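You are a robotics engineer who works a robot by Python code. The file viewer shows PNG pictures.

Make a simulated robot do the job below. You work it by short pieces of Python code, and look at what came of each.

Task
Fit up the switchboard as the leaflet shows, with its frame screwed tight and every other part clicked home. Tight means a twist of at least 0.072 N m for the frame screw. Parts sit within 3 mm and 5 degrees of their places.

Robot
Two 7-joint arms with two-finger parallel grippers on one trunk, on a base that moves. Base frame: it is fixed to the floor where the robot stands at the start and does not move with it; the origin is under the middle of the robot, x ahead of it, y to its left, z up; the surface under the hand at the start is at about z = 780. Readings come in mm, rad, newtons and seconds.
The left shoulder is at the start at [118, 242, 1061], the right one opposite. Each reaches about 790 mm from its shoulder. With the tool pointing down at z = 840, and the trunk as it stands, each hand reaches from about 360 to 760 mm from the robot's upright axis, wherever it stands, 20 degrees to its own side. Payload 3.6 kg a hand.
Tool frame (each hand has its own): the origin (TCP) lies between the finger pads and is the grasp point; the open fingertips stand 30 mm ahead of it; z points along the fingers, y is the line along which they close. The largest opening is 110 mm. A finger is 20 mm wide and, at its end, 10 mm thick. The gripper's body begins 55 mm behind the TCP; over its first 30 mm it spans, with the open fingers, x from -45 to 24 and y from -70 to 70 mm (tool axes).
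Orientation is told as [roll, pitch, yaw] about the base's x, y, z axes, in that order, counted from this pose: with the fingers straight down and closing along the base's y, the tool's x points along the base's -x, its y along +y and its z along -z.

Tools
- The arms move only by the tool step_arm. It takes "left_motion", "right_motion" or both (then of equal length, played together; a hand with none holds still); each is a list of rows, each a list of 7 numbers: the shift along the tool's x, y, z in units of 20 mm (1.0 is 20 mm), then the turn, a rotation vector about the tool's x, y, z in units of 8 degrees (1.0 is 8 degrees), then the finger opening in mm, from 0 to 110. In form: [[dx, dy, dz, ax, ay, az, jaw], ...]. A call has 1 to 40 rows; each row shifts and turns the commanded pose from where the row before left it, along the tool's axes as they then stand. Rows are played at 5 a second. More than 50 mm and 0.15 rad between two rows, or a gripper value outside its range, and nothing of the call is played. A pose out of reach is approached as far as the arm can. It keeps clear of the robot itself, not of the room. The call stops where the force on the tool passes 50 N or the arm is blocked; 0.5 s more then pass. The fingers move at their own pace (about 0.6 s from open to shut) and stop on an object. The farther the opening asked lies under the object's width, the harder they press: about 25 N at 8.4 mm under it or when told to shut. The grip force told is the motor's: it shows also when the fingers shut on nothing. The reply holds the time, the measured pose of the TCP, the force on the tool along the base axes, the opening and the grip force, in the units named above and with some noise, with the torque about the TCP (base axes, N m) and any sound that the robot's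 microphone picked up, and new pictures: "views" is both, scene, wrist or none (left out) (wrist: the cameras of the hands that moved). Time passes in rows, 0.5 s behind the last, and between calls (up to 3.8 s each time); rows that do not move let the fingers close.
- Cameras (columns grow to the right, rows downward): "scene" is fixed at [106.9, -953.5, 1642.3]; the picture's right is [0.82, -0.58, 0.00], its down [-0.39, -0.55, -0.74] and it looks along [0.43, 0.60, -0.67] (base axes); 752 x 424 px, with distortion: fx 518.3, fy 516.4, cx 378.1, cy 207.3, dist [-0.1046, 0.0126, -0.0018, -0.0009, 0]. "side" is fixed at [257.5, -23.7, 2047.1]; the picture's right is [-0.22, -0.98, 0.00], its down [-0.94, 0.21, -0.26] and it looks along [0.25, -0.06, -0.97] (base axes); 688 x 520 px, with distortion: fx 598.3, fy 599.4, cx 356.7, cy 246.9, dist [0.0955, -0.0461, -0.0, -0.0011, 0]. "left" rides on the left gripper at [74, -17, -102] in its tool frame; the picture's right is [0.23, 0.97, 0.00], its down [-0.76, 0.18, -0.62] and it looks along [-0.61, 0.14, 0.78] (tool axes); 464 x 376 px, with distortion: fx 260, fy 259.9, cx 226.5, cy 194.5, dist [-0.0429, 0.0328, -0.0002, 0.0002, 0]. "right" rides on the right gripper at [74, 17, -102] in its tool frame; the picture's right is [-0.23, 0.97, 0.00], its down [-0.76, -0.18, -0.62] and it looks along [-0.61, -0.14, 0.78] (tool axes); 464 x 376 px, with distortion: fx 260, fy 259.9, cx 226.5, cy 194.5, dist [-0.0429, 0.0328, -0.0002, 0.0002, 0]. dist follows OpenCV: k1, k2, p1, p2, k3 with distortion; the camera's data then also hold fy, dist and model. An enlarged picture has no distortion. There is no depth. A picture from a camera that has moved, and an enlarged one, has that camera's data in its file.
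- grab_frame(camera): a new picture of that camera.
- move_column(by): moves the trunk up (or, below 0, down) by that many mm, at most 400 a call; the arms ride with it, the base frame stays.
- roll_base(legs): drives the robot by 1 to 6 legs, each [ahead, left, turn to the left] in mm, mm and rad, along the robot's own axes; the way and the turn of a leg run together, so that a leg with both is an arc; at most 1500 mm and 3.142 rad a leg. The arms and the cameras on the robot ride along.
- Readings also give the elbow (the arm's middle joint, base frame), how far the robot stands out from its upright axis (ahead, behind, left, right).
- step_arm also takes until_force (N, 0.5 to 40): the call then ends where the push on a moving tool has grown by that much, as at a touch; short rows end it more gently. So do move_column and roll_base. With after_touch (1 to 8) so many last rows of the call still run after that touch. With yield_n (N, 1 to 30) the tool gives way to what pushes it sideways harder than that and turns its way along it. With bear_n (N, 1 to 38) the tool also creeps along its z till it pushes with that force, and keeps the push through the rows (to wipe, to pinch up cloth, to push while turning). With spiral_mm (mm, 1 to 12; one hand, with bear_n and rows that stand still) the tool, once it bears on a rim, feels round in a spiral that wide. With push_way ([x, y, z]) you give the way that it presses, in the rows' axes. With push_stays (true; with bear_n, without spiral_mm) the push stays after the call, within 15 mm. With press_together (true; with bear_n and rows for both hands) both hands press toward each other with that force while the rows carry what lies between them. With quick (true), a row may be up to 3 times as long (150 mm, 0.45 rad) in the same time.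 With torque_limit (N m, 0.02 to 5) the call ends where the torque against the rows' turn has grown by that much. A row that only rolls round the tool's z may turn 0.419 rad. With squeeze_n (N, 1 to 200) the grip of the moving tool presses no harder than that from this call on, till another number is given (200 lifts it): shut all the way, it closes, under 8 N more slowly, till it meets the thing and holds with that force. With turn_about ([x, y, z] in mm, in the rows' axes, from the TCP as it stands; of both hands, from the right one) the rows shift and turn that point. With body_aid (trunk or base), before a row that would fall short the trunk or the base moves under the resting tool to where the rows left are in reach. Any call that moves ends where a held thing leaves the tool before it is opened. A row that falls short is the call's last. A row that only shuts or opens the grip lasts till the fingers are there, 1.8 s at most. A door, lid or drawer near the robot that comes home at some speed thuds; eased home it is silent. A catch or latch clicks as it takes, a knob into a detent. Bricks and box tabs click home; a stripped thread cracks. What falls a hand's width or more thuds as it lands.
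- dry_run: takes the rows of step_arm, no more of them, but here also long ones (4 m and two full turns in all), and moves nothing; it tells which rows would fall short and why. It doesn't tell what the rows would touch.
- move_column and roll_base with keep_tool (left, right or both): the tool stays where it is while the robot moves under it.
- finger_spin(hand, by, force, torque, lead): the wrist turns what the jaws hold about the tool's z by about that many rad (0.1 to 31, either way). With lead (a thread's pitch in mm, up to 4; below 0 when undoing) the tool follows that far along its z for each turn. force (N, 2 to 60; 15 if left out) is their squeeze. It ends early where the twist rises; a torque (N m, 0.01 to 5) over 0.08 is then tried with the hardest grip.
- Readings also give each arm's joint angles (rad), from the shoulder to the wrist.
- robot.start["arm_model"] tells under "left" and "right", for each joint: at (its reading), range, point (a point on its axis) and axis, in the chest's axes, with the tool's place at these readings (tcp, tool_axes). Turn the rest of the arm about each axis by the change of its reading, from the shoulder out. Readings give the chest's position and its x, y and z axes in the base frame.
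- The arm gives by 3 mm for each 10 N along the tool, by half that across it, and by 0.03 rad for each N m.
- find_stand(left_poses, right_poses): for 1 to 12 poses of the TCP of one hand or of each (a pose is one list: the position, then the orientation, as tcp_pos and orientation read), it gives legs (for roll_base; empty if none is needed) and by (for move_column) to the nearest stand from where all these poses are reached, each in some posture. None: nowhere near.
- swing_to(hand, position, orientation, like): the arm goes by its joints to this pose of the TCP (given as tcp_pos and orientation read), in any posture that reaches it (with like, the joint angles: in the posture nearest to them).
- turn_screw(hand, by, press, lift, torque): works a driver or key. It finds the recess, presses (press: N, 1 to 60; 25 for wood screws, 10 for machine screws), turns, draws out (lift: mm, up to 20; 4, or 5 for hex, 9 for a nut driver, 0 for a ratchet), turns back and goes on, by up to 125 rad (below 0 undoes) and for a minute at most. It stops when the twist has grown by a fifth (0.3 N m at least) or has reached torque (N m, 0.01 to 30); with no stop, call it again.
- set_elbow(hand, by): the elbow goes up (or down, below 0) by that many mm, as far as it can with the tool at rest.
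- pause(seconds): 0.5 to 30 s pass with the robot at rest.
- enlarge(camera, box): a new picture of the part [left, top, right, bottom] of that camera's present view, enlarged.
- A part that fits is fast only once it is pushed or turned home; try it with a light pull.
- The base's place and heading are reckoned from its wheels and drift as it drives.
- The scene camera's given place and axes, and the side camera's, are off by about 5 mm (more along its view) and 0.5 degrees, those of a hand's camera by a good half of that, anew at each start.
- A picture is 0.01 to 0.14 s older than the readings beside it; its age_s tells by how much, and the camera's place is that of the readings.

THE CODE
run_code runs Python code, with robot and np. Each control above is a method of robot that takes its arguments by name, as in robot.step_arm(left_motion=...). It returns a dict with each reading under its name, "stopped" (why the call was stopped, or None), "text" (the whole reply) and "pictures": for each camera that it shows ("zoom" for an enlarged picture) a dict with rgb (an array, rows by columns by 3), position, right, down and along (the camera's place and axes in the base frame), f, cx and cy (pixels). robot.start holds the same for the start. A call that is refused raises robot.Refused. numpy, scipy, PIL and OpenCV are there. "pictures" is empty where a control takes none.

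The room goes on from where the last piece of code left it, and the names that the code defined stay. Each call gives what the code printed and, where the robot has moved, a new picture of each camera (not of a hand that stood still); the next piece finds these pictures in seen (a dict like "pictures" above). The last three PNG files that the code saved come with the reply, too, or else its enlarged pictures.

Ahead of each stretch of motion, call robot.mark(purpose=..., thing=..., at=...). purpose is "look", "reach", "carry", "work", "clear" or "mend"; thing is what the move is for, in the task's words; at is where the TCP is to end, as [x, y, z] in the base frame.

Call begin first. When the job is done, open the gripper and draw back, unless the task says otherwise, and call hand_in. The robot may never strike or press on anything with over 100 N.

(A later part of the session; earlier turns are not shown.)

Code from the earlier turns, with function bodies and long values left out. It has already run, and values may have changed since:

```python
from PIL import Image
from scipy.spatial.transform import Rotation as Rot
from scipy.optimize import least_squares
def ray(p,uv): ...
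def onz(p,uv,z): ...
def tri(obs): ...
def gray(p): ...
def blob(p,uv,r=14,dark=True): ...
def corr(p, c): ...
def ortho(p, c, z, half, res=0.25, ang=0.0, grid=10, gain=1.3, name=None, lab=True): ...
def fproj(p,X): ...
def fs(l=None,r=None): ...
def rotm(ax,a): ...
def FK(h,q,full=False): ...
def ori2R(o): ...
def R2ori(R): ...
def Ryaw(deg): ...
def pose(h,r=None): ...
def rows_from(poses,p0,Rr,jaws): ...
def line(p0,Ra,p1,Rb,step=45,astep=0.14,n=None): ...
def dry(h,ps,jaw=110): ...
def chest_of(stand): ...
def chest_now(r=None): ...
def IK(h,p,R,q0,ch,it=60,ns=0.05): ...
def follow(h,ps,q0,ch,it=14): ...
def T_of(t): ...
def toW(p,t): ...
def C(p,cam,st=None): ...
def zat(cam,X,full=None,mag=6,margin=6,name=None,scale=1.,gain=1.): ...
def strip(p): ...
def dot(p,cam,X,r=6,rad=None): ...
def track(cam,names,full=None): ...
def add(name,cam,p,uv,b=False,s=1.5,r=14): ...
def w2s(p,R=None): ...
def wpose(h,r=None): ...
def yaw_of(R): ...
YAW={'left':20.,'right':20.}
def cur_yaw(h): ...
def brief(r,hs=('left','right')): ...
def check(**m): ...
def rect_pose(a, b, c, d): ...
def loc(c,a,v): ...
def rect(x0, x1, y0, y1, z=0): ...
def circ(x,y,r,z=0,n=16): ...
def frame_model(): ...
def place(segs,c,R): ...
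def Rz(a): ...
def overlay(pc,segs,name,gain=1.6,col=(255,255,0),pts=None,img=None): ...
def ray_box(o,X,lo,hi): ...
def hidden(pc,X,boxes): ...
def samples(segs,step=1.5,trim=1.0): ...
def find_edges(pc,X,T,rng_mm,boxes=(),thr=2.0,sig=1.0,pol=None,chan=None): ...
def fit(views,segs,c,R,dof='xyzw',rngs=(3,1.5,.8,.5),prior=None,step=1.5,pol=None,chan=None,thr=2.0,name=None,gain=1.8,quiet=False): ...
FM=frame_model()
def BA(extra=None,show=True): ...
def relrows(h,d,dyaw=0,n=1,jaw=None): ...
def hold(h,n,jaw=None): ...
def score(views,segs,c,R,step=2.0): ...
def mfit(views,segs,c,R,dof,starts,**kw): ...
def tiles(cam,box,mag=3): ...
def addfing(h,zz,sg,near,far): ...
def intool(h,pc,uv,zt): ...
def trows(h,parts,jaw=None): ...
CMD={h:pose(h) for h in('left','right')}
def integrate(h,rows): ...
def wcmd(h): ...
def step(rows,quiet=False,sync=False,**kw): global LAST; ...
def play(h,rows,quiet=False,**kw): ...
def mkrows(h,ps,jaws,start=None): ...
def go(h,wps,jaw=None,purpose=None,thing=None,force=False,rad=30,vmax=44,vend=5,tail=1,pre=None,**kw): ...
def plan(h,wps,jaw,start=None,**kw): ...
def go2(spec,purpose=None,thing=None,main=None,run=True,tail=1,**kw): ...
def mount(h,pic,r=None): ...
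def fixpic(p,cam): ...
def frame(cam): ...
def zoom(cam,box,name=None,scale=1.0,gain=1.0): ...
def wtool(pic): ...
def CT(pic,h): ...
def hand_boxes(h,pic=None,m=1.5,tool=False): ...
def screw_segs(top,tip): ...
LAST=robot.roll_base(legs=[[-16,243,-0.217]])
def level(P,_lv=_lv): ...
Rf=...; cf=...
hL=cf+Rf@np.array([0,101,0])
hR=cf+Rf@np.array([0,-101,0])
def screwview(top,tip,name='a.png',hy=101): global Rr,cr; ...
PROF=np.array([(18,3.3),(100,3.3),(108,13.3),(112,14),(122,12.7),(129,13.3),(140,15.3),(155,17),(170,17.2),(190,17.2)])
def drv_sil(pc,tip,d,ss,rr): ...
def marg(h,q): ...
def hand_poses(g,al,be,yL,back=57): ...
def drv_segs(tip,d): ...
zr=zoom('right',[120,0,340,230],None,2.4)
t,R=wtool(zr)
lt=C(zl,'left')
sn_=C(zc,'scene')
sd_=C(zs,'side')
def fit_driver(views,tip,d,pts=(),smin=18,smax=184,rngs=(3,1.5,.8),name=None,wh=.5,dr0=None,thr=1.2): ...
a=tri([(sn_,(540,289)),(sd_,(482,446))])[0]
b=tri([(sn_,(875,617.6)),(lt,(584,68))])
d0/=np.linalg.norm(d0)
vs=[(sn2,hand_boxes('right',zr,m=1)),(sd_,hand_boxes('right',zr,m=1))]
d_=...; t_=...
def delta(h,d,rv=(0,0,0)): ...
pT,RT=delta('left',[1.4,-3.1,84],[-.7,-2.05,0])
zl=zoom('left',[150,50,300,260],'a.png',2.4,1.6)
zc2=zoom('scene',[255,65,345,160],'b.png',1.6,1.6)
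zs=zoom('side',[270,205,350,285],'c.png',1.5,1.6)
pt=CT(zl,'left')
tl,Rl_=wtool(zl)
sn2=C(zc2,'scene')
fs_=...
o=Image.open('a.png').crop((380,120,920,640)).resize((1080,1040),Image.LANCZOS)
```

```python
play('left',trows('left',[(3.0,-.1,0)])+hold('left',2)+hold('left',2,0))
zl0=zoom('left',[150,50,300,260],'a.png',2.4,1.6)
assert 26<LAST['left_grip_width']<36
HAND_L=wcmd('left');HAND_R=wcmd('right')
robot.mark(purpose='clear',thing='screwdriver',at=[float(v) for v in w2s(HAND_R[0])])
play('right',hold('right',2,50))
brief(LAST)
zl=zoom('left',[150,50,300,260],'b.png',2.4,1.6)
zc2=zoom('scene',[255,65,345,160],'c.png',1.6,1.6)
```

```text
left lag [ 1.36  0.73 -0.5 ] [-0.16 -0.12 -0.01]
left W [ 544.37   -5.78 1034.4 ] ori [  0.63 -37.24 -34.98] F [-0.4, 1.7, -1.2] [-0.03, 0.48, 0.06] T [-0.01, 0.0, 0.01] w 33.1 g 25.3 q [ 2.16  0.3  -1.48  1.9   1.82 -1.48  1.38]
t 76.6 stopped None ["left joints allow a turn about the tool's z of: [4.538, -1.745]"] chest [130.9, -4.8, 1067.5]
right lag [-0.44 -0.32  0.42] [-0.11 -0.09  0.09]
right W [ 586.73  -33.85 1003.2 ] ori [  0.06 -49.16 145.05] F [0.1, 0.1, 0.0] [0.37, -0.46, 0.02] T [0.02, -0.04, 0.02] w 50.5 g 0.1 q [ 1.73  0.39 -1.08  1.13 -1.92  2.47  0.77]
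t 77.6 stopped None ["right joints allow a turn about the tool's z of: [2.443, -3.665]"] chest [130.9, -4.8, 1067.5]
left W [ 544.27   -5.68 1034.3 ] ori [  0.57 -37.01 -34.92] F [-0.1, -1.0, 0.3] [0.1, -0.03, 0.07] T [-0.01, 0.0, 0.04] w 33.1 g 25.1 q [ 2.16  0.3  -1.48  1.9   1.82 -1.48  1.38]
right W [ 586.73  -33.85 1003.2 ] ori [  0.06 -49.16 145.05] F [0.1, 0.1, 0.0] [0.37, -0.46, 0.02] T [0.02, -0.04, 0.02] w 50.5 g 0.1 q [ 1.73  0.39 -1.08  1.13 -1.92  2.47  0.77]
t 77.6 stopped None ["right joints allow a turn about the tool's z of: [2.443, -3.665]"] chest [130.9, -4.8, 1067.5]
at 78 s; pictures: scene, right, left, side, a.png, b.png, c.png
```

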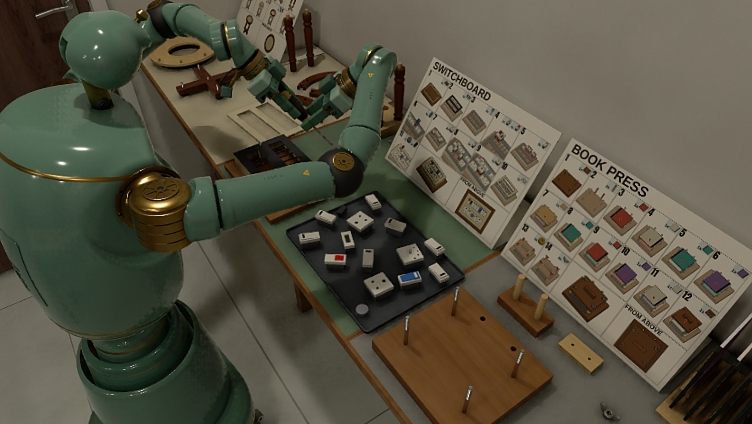

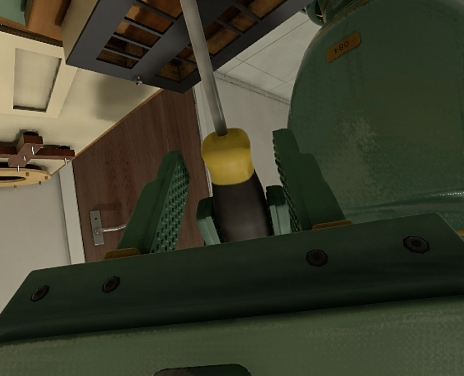

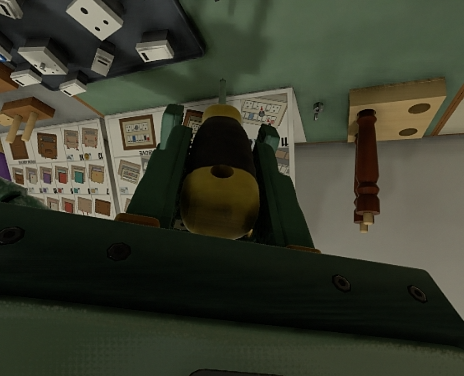

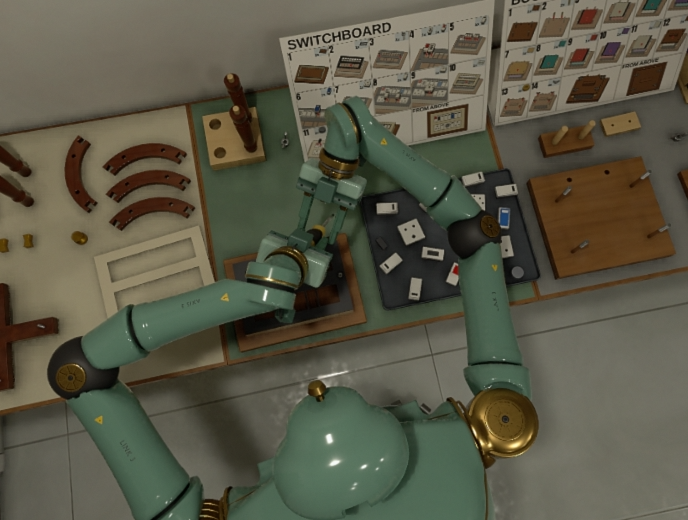

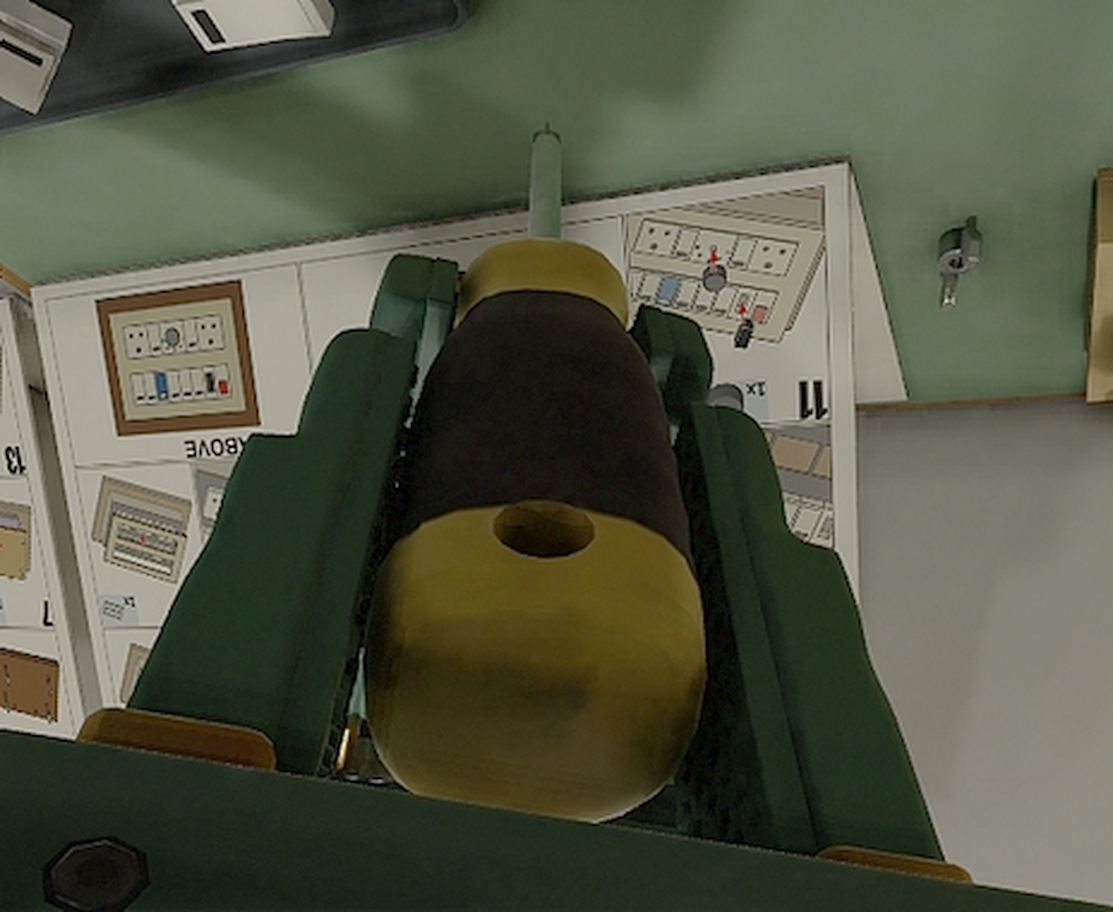

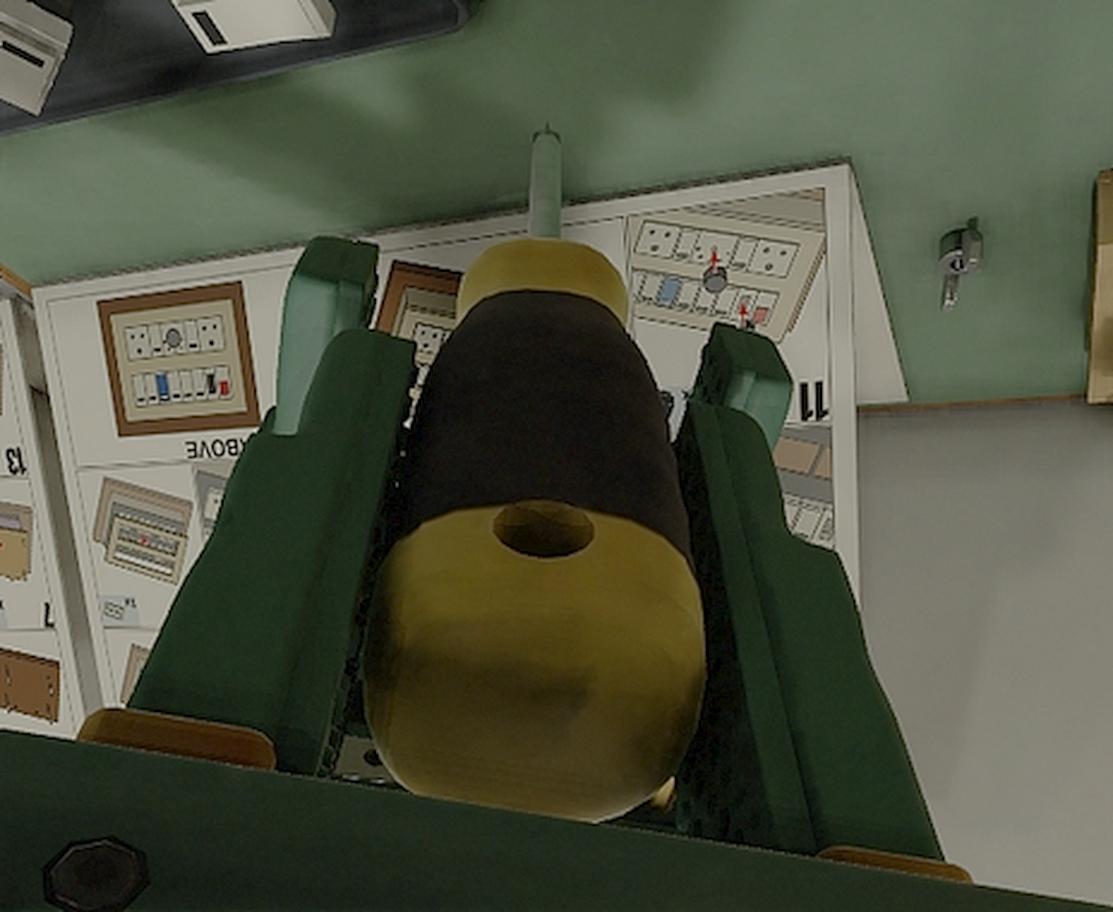

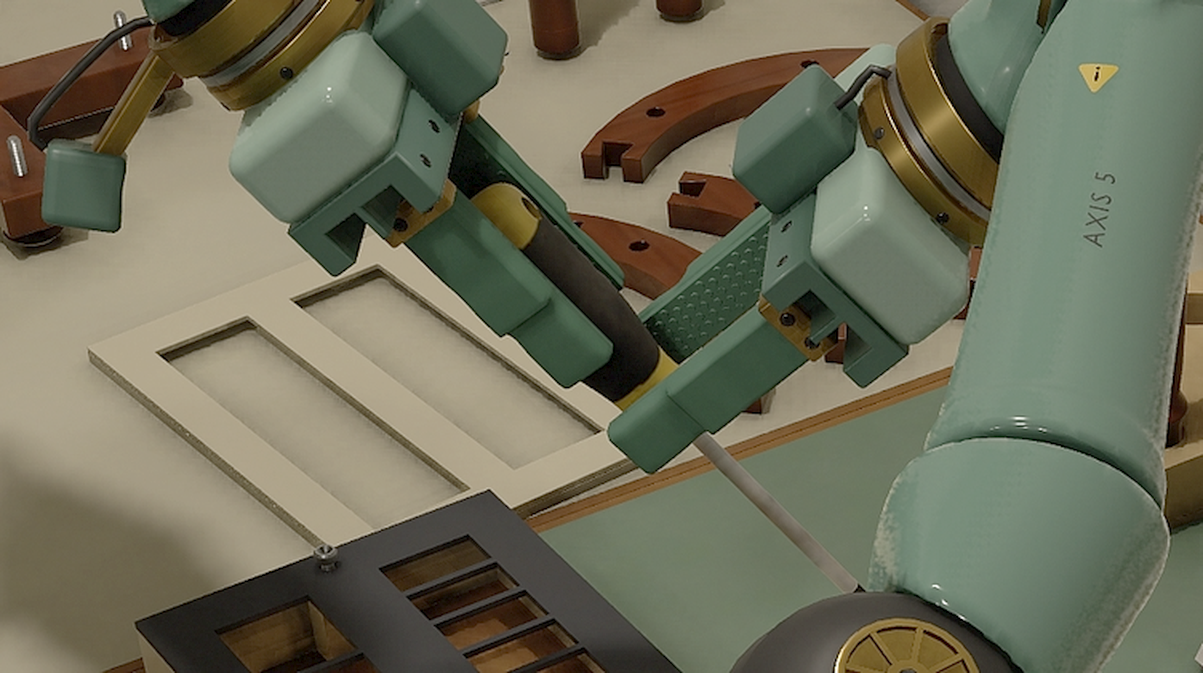

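```python
TIPL=onz(CT(zl,'left'),[(547,123)],177)[0];print(TIPL)
p,R=wcmd('right')
specR=([(p-50*R[:,2],R),([612,-222,1022],R)],50,dict(rad=30))
RLv=Ryaw(-35);pT=hR+[0,0,7.2+11]-RLv@np.array([1,-.5,177])
specL=([(pT+[0,0,14],RLv),(pT,RLv)],0,dict(wait=4,rad=12,vend=3,vmax=30))
go2({'left':specL,'right':specR},'carry','screwdriver',tail=2)
zl=zoom('left',[188,45,262,105],'a.png',2.4,1.8)
zc=zat('scene',hR+[0,0,15],mag=12,scale=1.6,name='b.png',gain=1.8)
```

```text
[  1.29  -0.9  177.  ]
rows 13 True
left lag [0.5  1.59 0.51] [-0.19 -0.08  0.14]
right lag [ 0.55  0.72 -0.1 ] [-0.11 -0.09  0.09]
left W [ 518.2   -51.05 1037.1 ] ori [ -0.11  -0.17 -34.86] F [0.5, 0.6, -1.7] [0.18, -0.29, -0.88] T [-0.02, 0.03, 0.0] w 32.9 g 24.3 q [ 2.32 -0.12 -1.62  1.25  2.69 -1.97  1.27]
right W [ 612.55 -221.29 1021.9 ] ori [  0.06 -49.16 145.05] F [0.5, 0.4, -0.4] [0.15, -0.14, 0.16] T [-0.01, 0.0, -0.01] w 50.5 g 0.1 q [ 2.13  0.71 -1.84  0.99 -1.75  2.74  0.03]
t 80.3 stopped None ["left joints allow a turn about the tool's z of: [4.887, -1.92]", "right joints allow a turn about the tool's z of: [2.967, -2.967]"] chest [129.7, -4.3, 1068.3]
at 80 s; pictures: scene, right, left, side, a.png, b.png
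```

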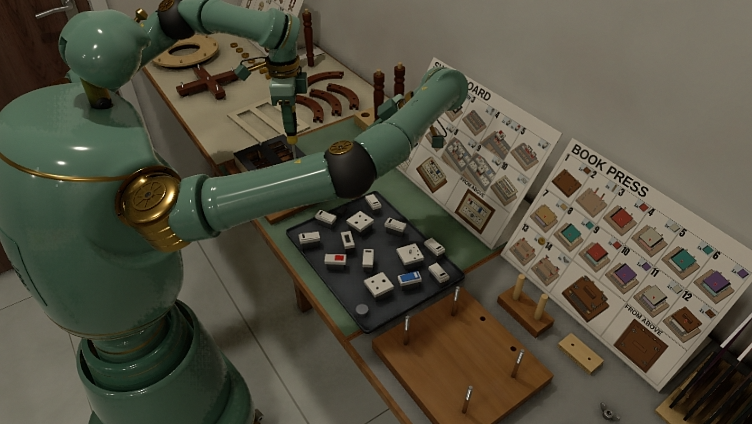

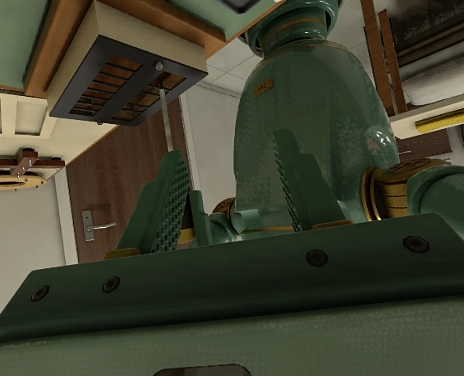

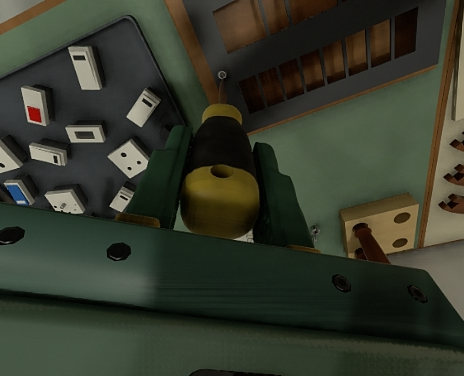

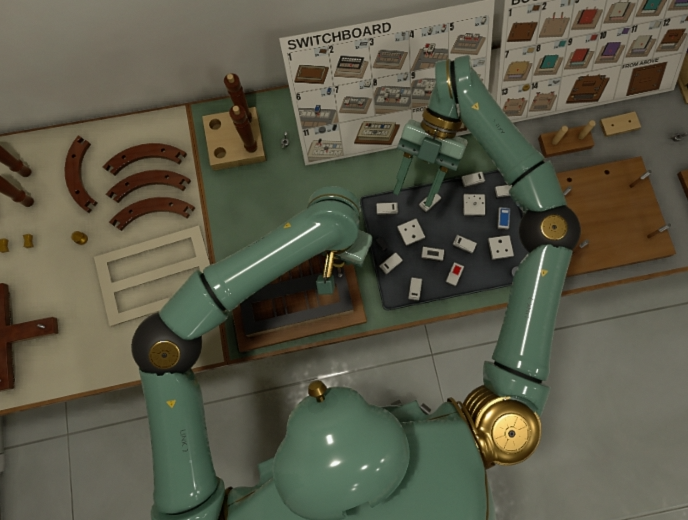

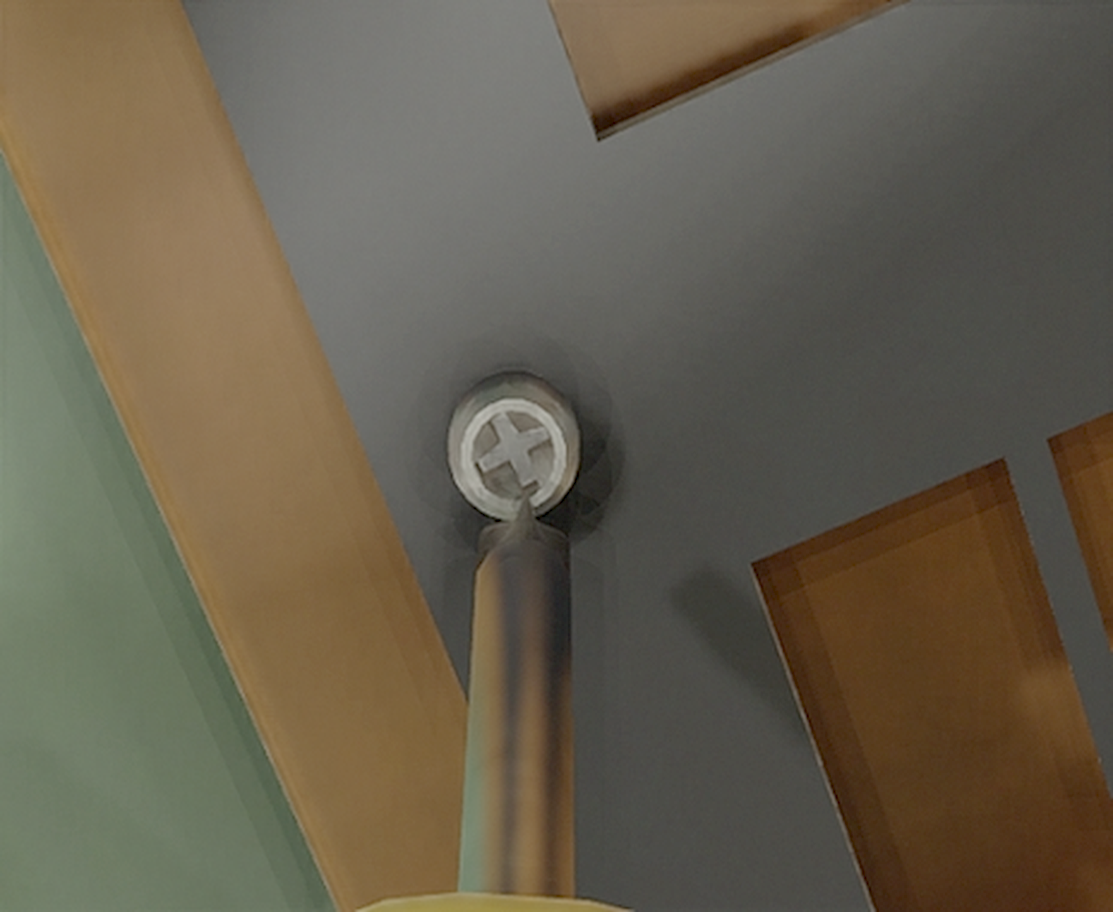

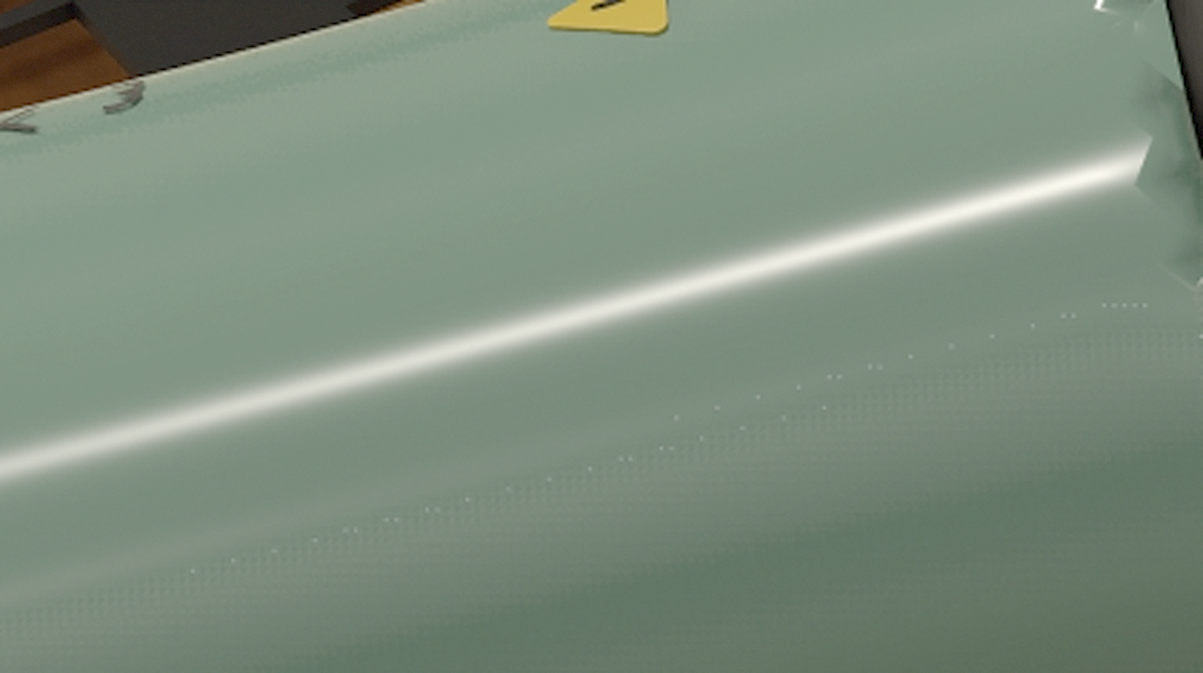

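```python
zr=zoom('right',[125,48,199,108],'a.png',2.4,1.6)
tl,Rl_=wtool(zl)
vw=[(C(q,'left'),hand_boxes('left',q)) for q in tiles('left',[190,0,450,130],3)]
cl,Rll,_=mfit(vw,FM,cf,Rf,'xyzw',[(a,b,0) for a in(-2,0,2) for b in(-1.5,0,1.5)],rngs=(1.5,.8,.4),thr=1.2)
print('hole in left tool',Rl_.T@(cl+Rll@[0,-101,0]-tl))
```

```text
fit [515.93  48.63 841.47] rot [0.  0.  0.5] s 1.0 n 2264 med 0.048 inl 0.8
hole in left tool [  1.11  -2.09 194.66]
at 80 s; pictures: a.png
```

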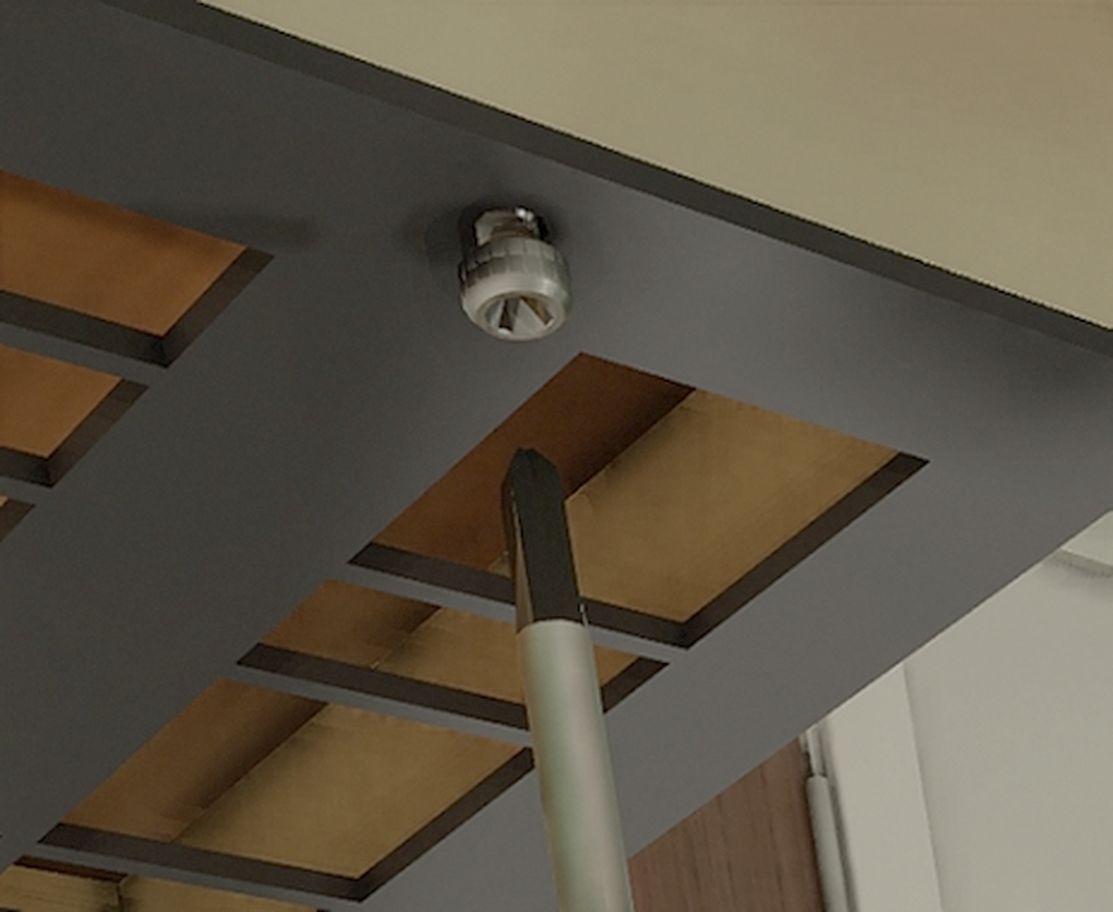

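```python
def regcam(pc,c_,R_):
    # camera re-expressed in the frame's own axes
    q=dict(pc);q.pop('_f',None);q['position']=R_.T@(pc['position']-c_)
    for k in('right','down','along'):q[k]=R_.T@pc[k]
    return q
vw=[(C(q,'right'),[]) for q in tiles('right',[50,30,210,130],4)]
cr,Rr,_=mfit(vw,FM,cf,Rf,'xyzw',[(a,b,0) for a in(-2,0,2) for b in(-2,0,2)],rngs=(1.5,.8,.4),thr=1.2)
A_=regcam(C(zl,'left'),cl,Rll);B_=regcam(C(zr,'right'),cr,Rr)
hd=tri([(A_,(513,456)),(B_,(517,315))]);jn=tri([(A_,(523,575)),(B_,(553,632))]);print(hd,jn)
def onvert(pc,uv,xy):
    v=ray(pc,uv)[0];o=pc['position'];t=np.dot(xy[:2]-o[:2],v[:2])/np.dot(v[:2],v[:2]);return o+t*v
tp=onvert(B_,(526,450),jn[0]);print('tip',tp)
toTool=lambda X:Rl_.T@(cl+Rll@X-tl)
print('head',toTool(hd[0]),'junction',toTool(jn[0]),'tip',toTool(tp))
```

```text
fit [514.53  47.86 840.78] rot [0.   0.   0.68] s 1.0 n 4777 med 0.057 inl 0.88
(array([   0.2 , -100.5 ,    7.18]), [np.float64(0.11137978878038822), np.float64(0.11137978878041764)]) (array([  0.99, -99.69,  34.31]), [np.float64(0.1266016044141921), np.float64(0.12660160441418206)])
tip [  0.99 -99.7   18.68]
head [  1.2   -1.57 187.48] junction [  0.91  -0.5  160.35] tip [  0.98  -0.48 175.98]
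at 80 s; pictures: 298_zoom.png, 299_zoom.png, 300_zoom.png
```

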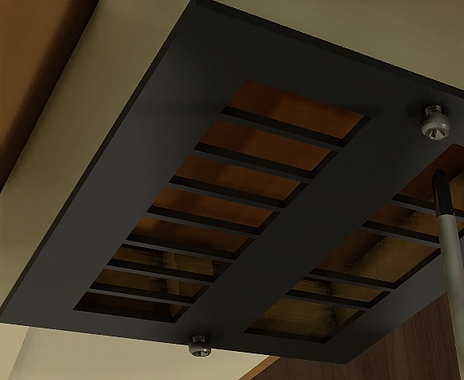

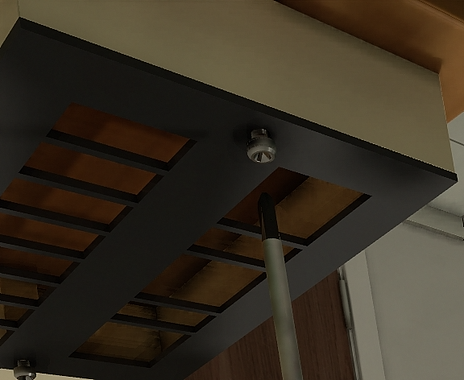

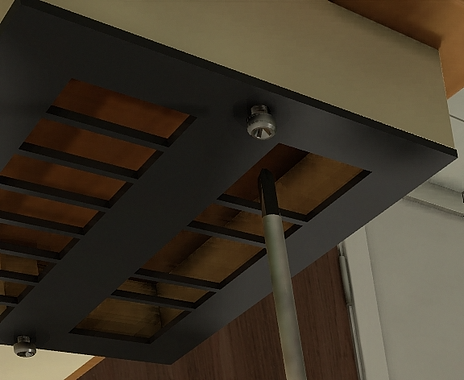

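```python
TIPL=np.array([1.0,-.5,176.])
robot.mark(purpose='work',thing='frame screw',at=[float(v) for v in w2s(wcmd('left')[0]+[0,0,-14])])
play('left',trows('left',[(.2,-1.1,3),(0,0,3)])+hold('left',1))
LAST=robot.turn_screw(hand='left',by=40,press=10,lift=4,torque=0.13);print(LAST['text']);CMD['left']=pose('left')
zr=zoom('right',[125,48,199,108],'a.png',2.4,1.6)
zl=zoom('left',[150,50,300,260],'b.png',2,1.6)
```

```text
left lag [0.99 1.88 0.61] [-0.16 -0.24  0.14]
left W [ 517.9   -51.54 1031.2 ] ori [  0.    -0.29 -34.86] F [0.6, -0.1, -1.7]  T [-0.01, 0.0, 0.02] w 32.9 g 25.0 q [ 2.31 -0.12 -1.62  1.26  2.67 -1.96  1.27]
t 81.0 stopped None ["left joints allow a turn about the tool's z of: [4.887, -1.92]"] chest [129.9, -4.3, 1068.2]
time_s: 142.9
left_tcp_pos: [515.5, -50.6, 1024.7]
left_orientation: [-0.006, 0.004, 1.449]
left_ft_force: [0.3, -0.3, -0.8]
left_wrist_torque: [-0.01, -0.01, -0.02]
left_grip_width: 32.8
left_grip_force: 25.0
left_joint angles: [1.852, -0.211, -1.058, 1.281, 2.704, -2.854, -2.232]
left_elbow: [420.5, 191.1, 1083.4]
right_tcp_pos: [611.2, -221.2, 1021.8]
right_orientation: [0.001, -0.858, 2.533]
right_ft_force: [0.8, 0.7, -0.1]
right_wrist_torque: [-0.03, -0.03, -0.03]
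right_grip_width: 50.5
right_grip_force: 0.1
right_joint angles: [2.114, 0.712, -1.829, 0.981, -1.758, 2.744, 0.023]
right_elbow: [451.6, -386.8, 1125.3]
trunk travel left (down, up): [-181.0, 582.0]
robot x, y, heading: [32.2, -14.6, 0.143]
stands out: [710.0, 296.0, 305.0, 493.0]
chest position: [128.1, -4.7, 1071.7]
chest axes: [[0.9531, 0.1364, -0.2703], [-0.1416, 0.9899, 0.0002], [0.2676, 0.0381, 0.9628]]
turned: 17.261
at 143 s; pictures: scene, left, side, a.png, b.png
```

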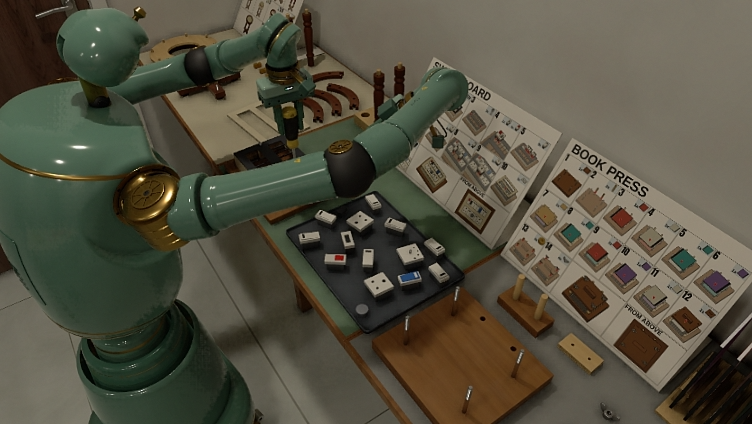

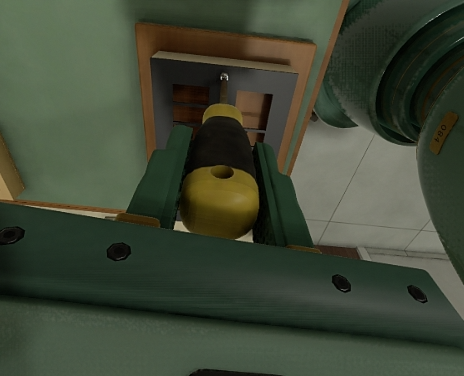

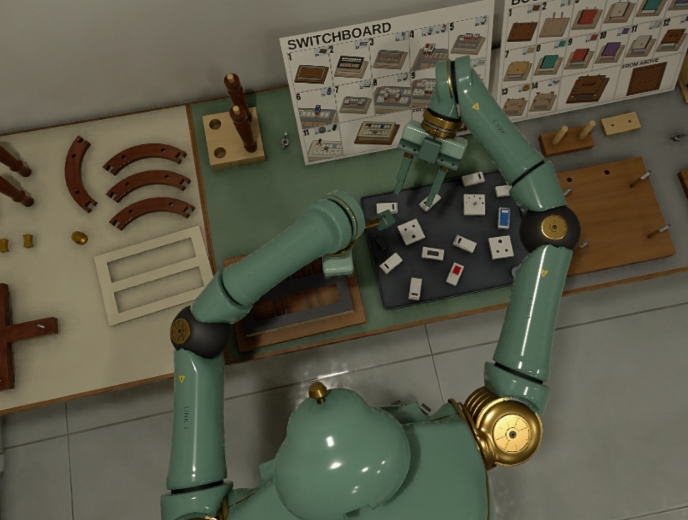

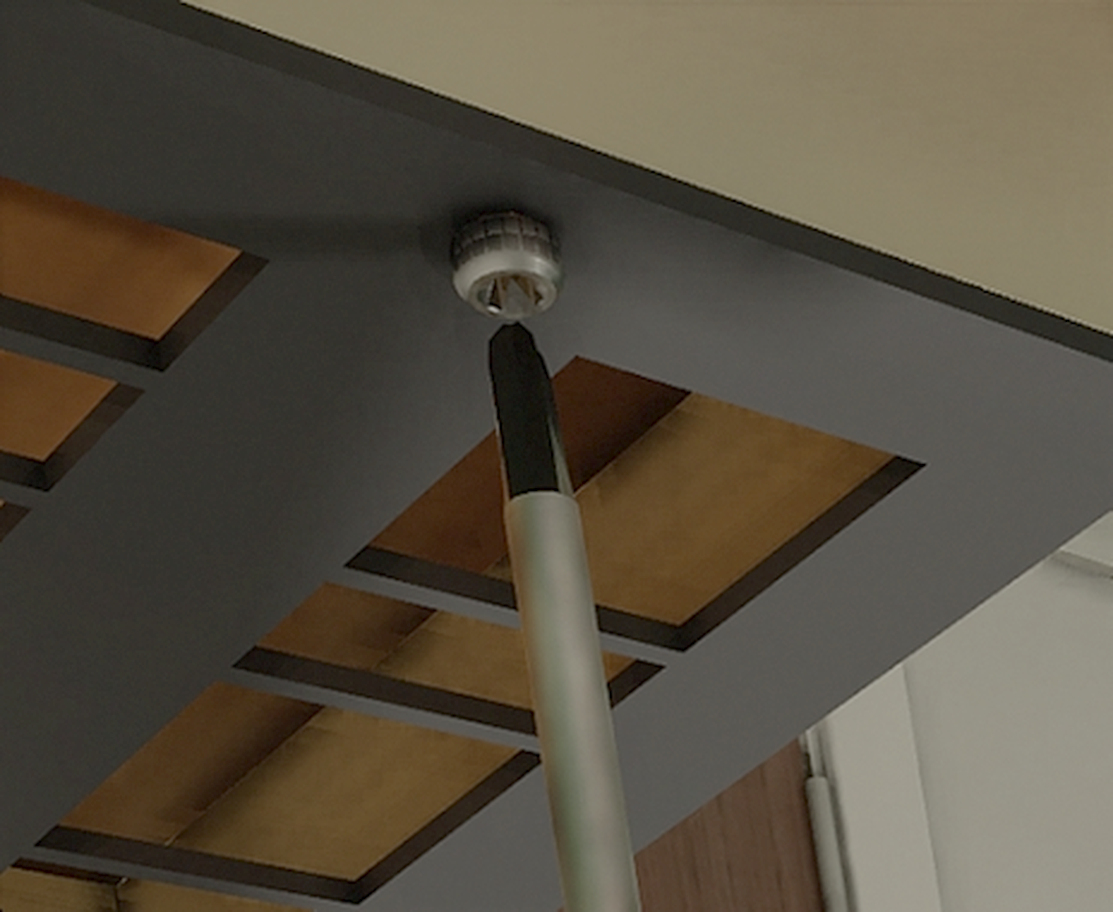

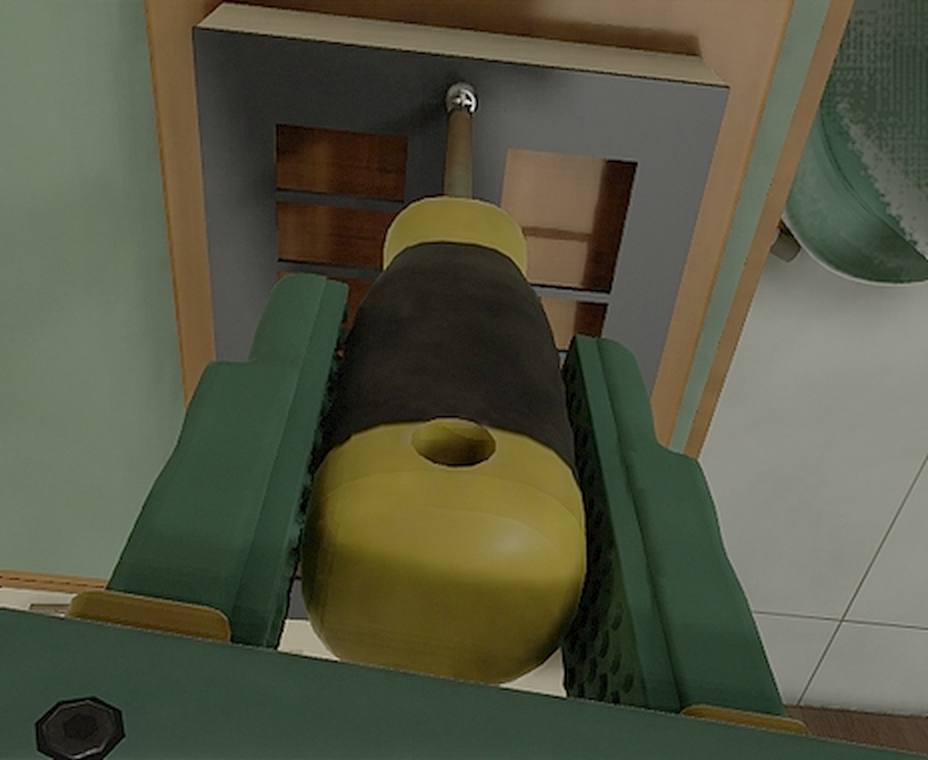

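```python
LAST=robot.set_elbow(hand='left',by=100);brief(LAST,['left']);print(LAST['left_elbow'])
LAST=robot.turn_screw(hand='left',by=25,press=10,lift=4,torque=0.13);print(LAST['text']);CMD['left']=pose('left')
zr=zoom('right',[125,48,199,108],'a.png',2.4,1.6)
zl=zoom('left',[188,45,262,105],'b.png',2,1.6)
```

```text
left W [ 517.1   -51.04 1024.7 ] ori [-0.23  0.23 83.05] F [0.6, 0.2, -1.5]  T [0.01, -0.05, -0.04] w 32.8 g 25.7 q [ 2.24 -0.11 -1.55  1.28  2.62 -2.03 -2.89]
t 144.3 stopped None [] chest [130.2, -3.6, 1068.5]
[404.0, 214.0, 1181.7]
time_s: 167.7
left_tcp_pos: [515.9, -50.8, 1017.4]
left_orientation: [-0.002, 0.004, 1.754]
left_ft_force: [-0.9, 0.4, -0.7]
left_wrist_torque: [-0.01, 0.1, 0.02]
left_grip_width: 32.8
left_grip_force: 24.7
left_joint angles: [1.854, -0.209, -1.059, 1.295, 2.702, -2.85, -1.92]
left_elbow: [423.2, 194.1, 1077.5]
right_tcp_pos: [611.0, -221.2, 1021.9]
right_orientation: [0.001, -0.858, 2.533]
right_ft_force: [1.5, -0.7, -0.4]
right_wrist_torque: [-0.01, -0.01, 0.0]
right_grip_width: 50.5
right_grip_force: 0.1
right_joint angles: [2.133, 0.719, -1.829, 0.993, -1.758, 2.752, 0.026]
right_elbow: [452.6, -385.9, 1123.4]
trunk travel left (down, up): [-179.0, 584.0]
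robot x, y, heading: [32.2, -14.6, 0.143]
stands out: [710.0, 296.0, 305.0, 494.0]
chest position: [128.7, -3.3, 1066.2]
chest axes: [[0.9513, 0.1361, -0.2766], [-0.1416, 0.9899, 0.0003], [0.2739, 0.0389, 0.961]]
turned: 8.796
stopped: the twist has grown
at 168 s; pictures: scene, left, side, a.png, b.png
```

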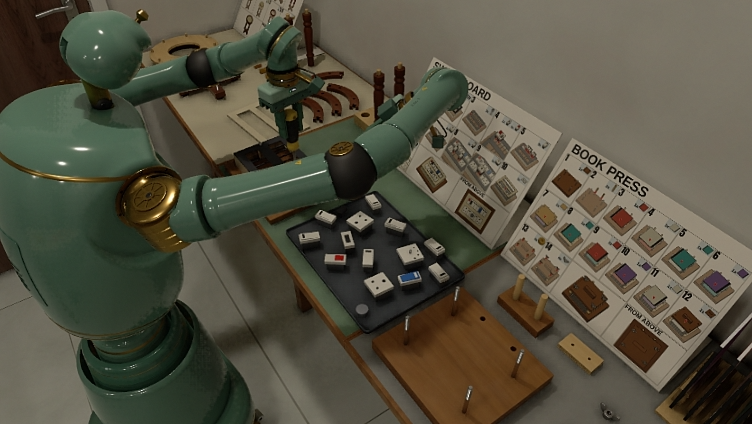

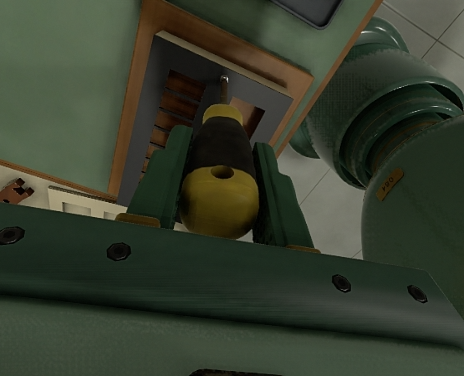

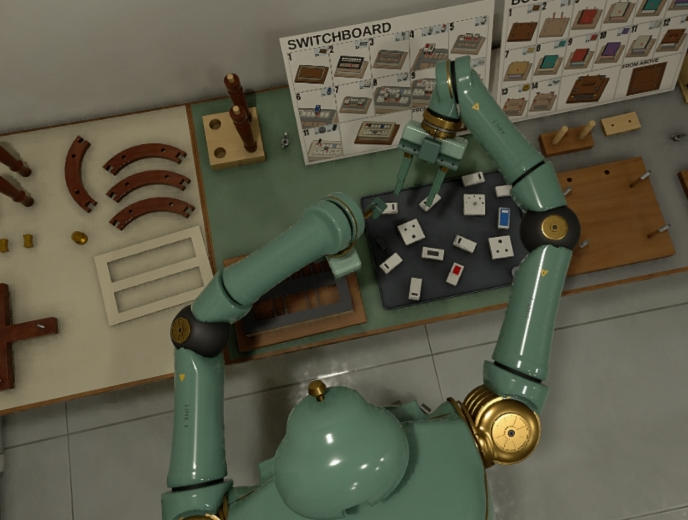

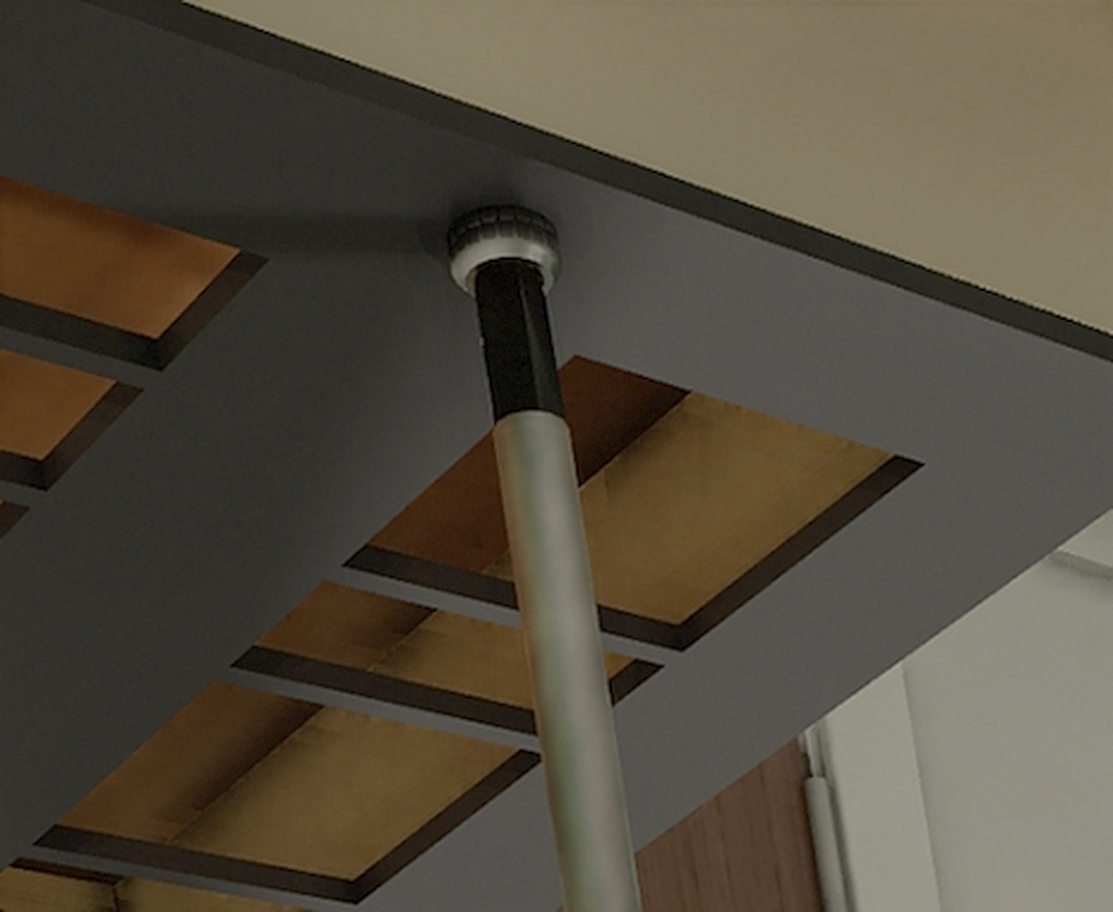

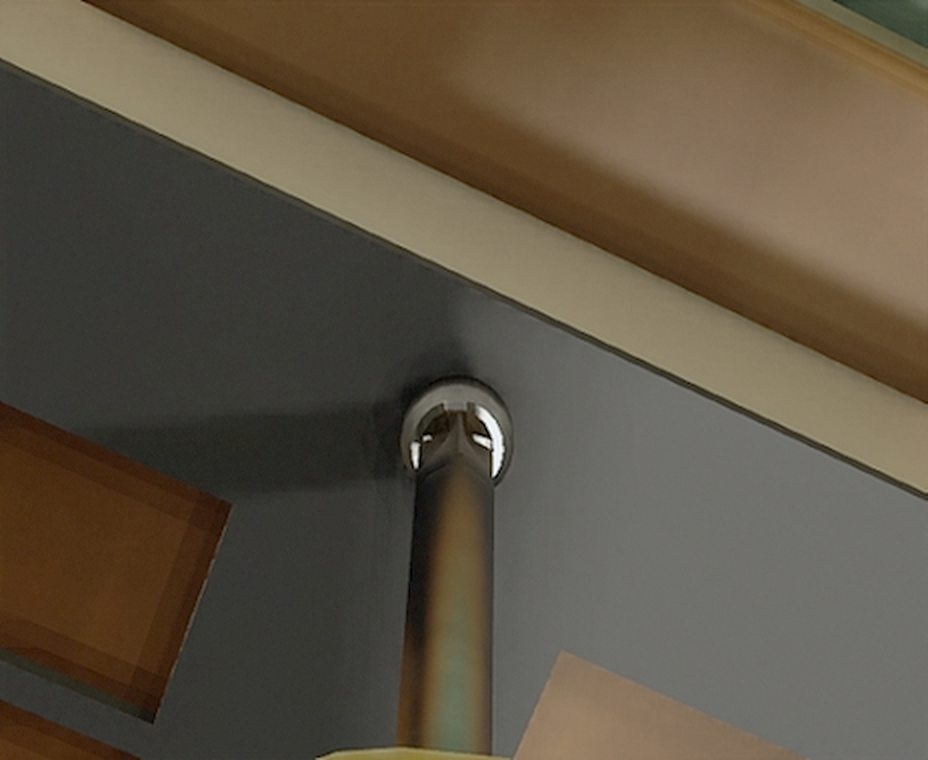

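```python
YAW['left']=-259.5
p,R=wcmd('left');y=cur_yaw('left');print(y)
pT=cl+Rll@[0,101,7.2+9]-Ryaw(y)@TIPL
go('left',[(p+[0,0,24],y),(pT+[0,0,8],y),(pT,y)],0,'carry','screwdriver',rad=12,vend=3,vmax=36,tail=2)
zl=zoom('left',[188,45,262,105],'b.png',2.4,1.8)
zr=zat('right',hL+[0,0,15],mag=7,scale=2.4,name='a.png',gain=1.6)
zc=zat('scene',hL+[0,0,15],mag=12,scale=1.6,name='c.png',gain=1.8)
```

```text
-259.588252874256
rows 11
left lag [-0.08  1.34 -0.97] [-0.11 -0.37  0.  ]
left W [ 514.3   151.86 1032.7 ] ori [ -0.34   0.17 100.41] F [-0.6, 0.2, -1.7] [-0.27, -0.16, -1.11] T [0.03, -0.01, -0.01] w 32.8 g 25.2 q [ 2.06  0.47 -1.31  1.72  2.73 -2.4  -2.44]
t 169.9 stopped None ["left joints allow a turn about the tool's z of: [0.698, -6.283]"] chest [131.4, -3.6, 1063.6]
at 170 s; pictures: scene, left, side, b.png, a.png, c.png
```

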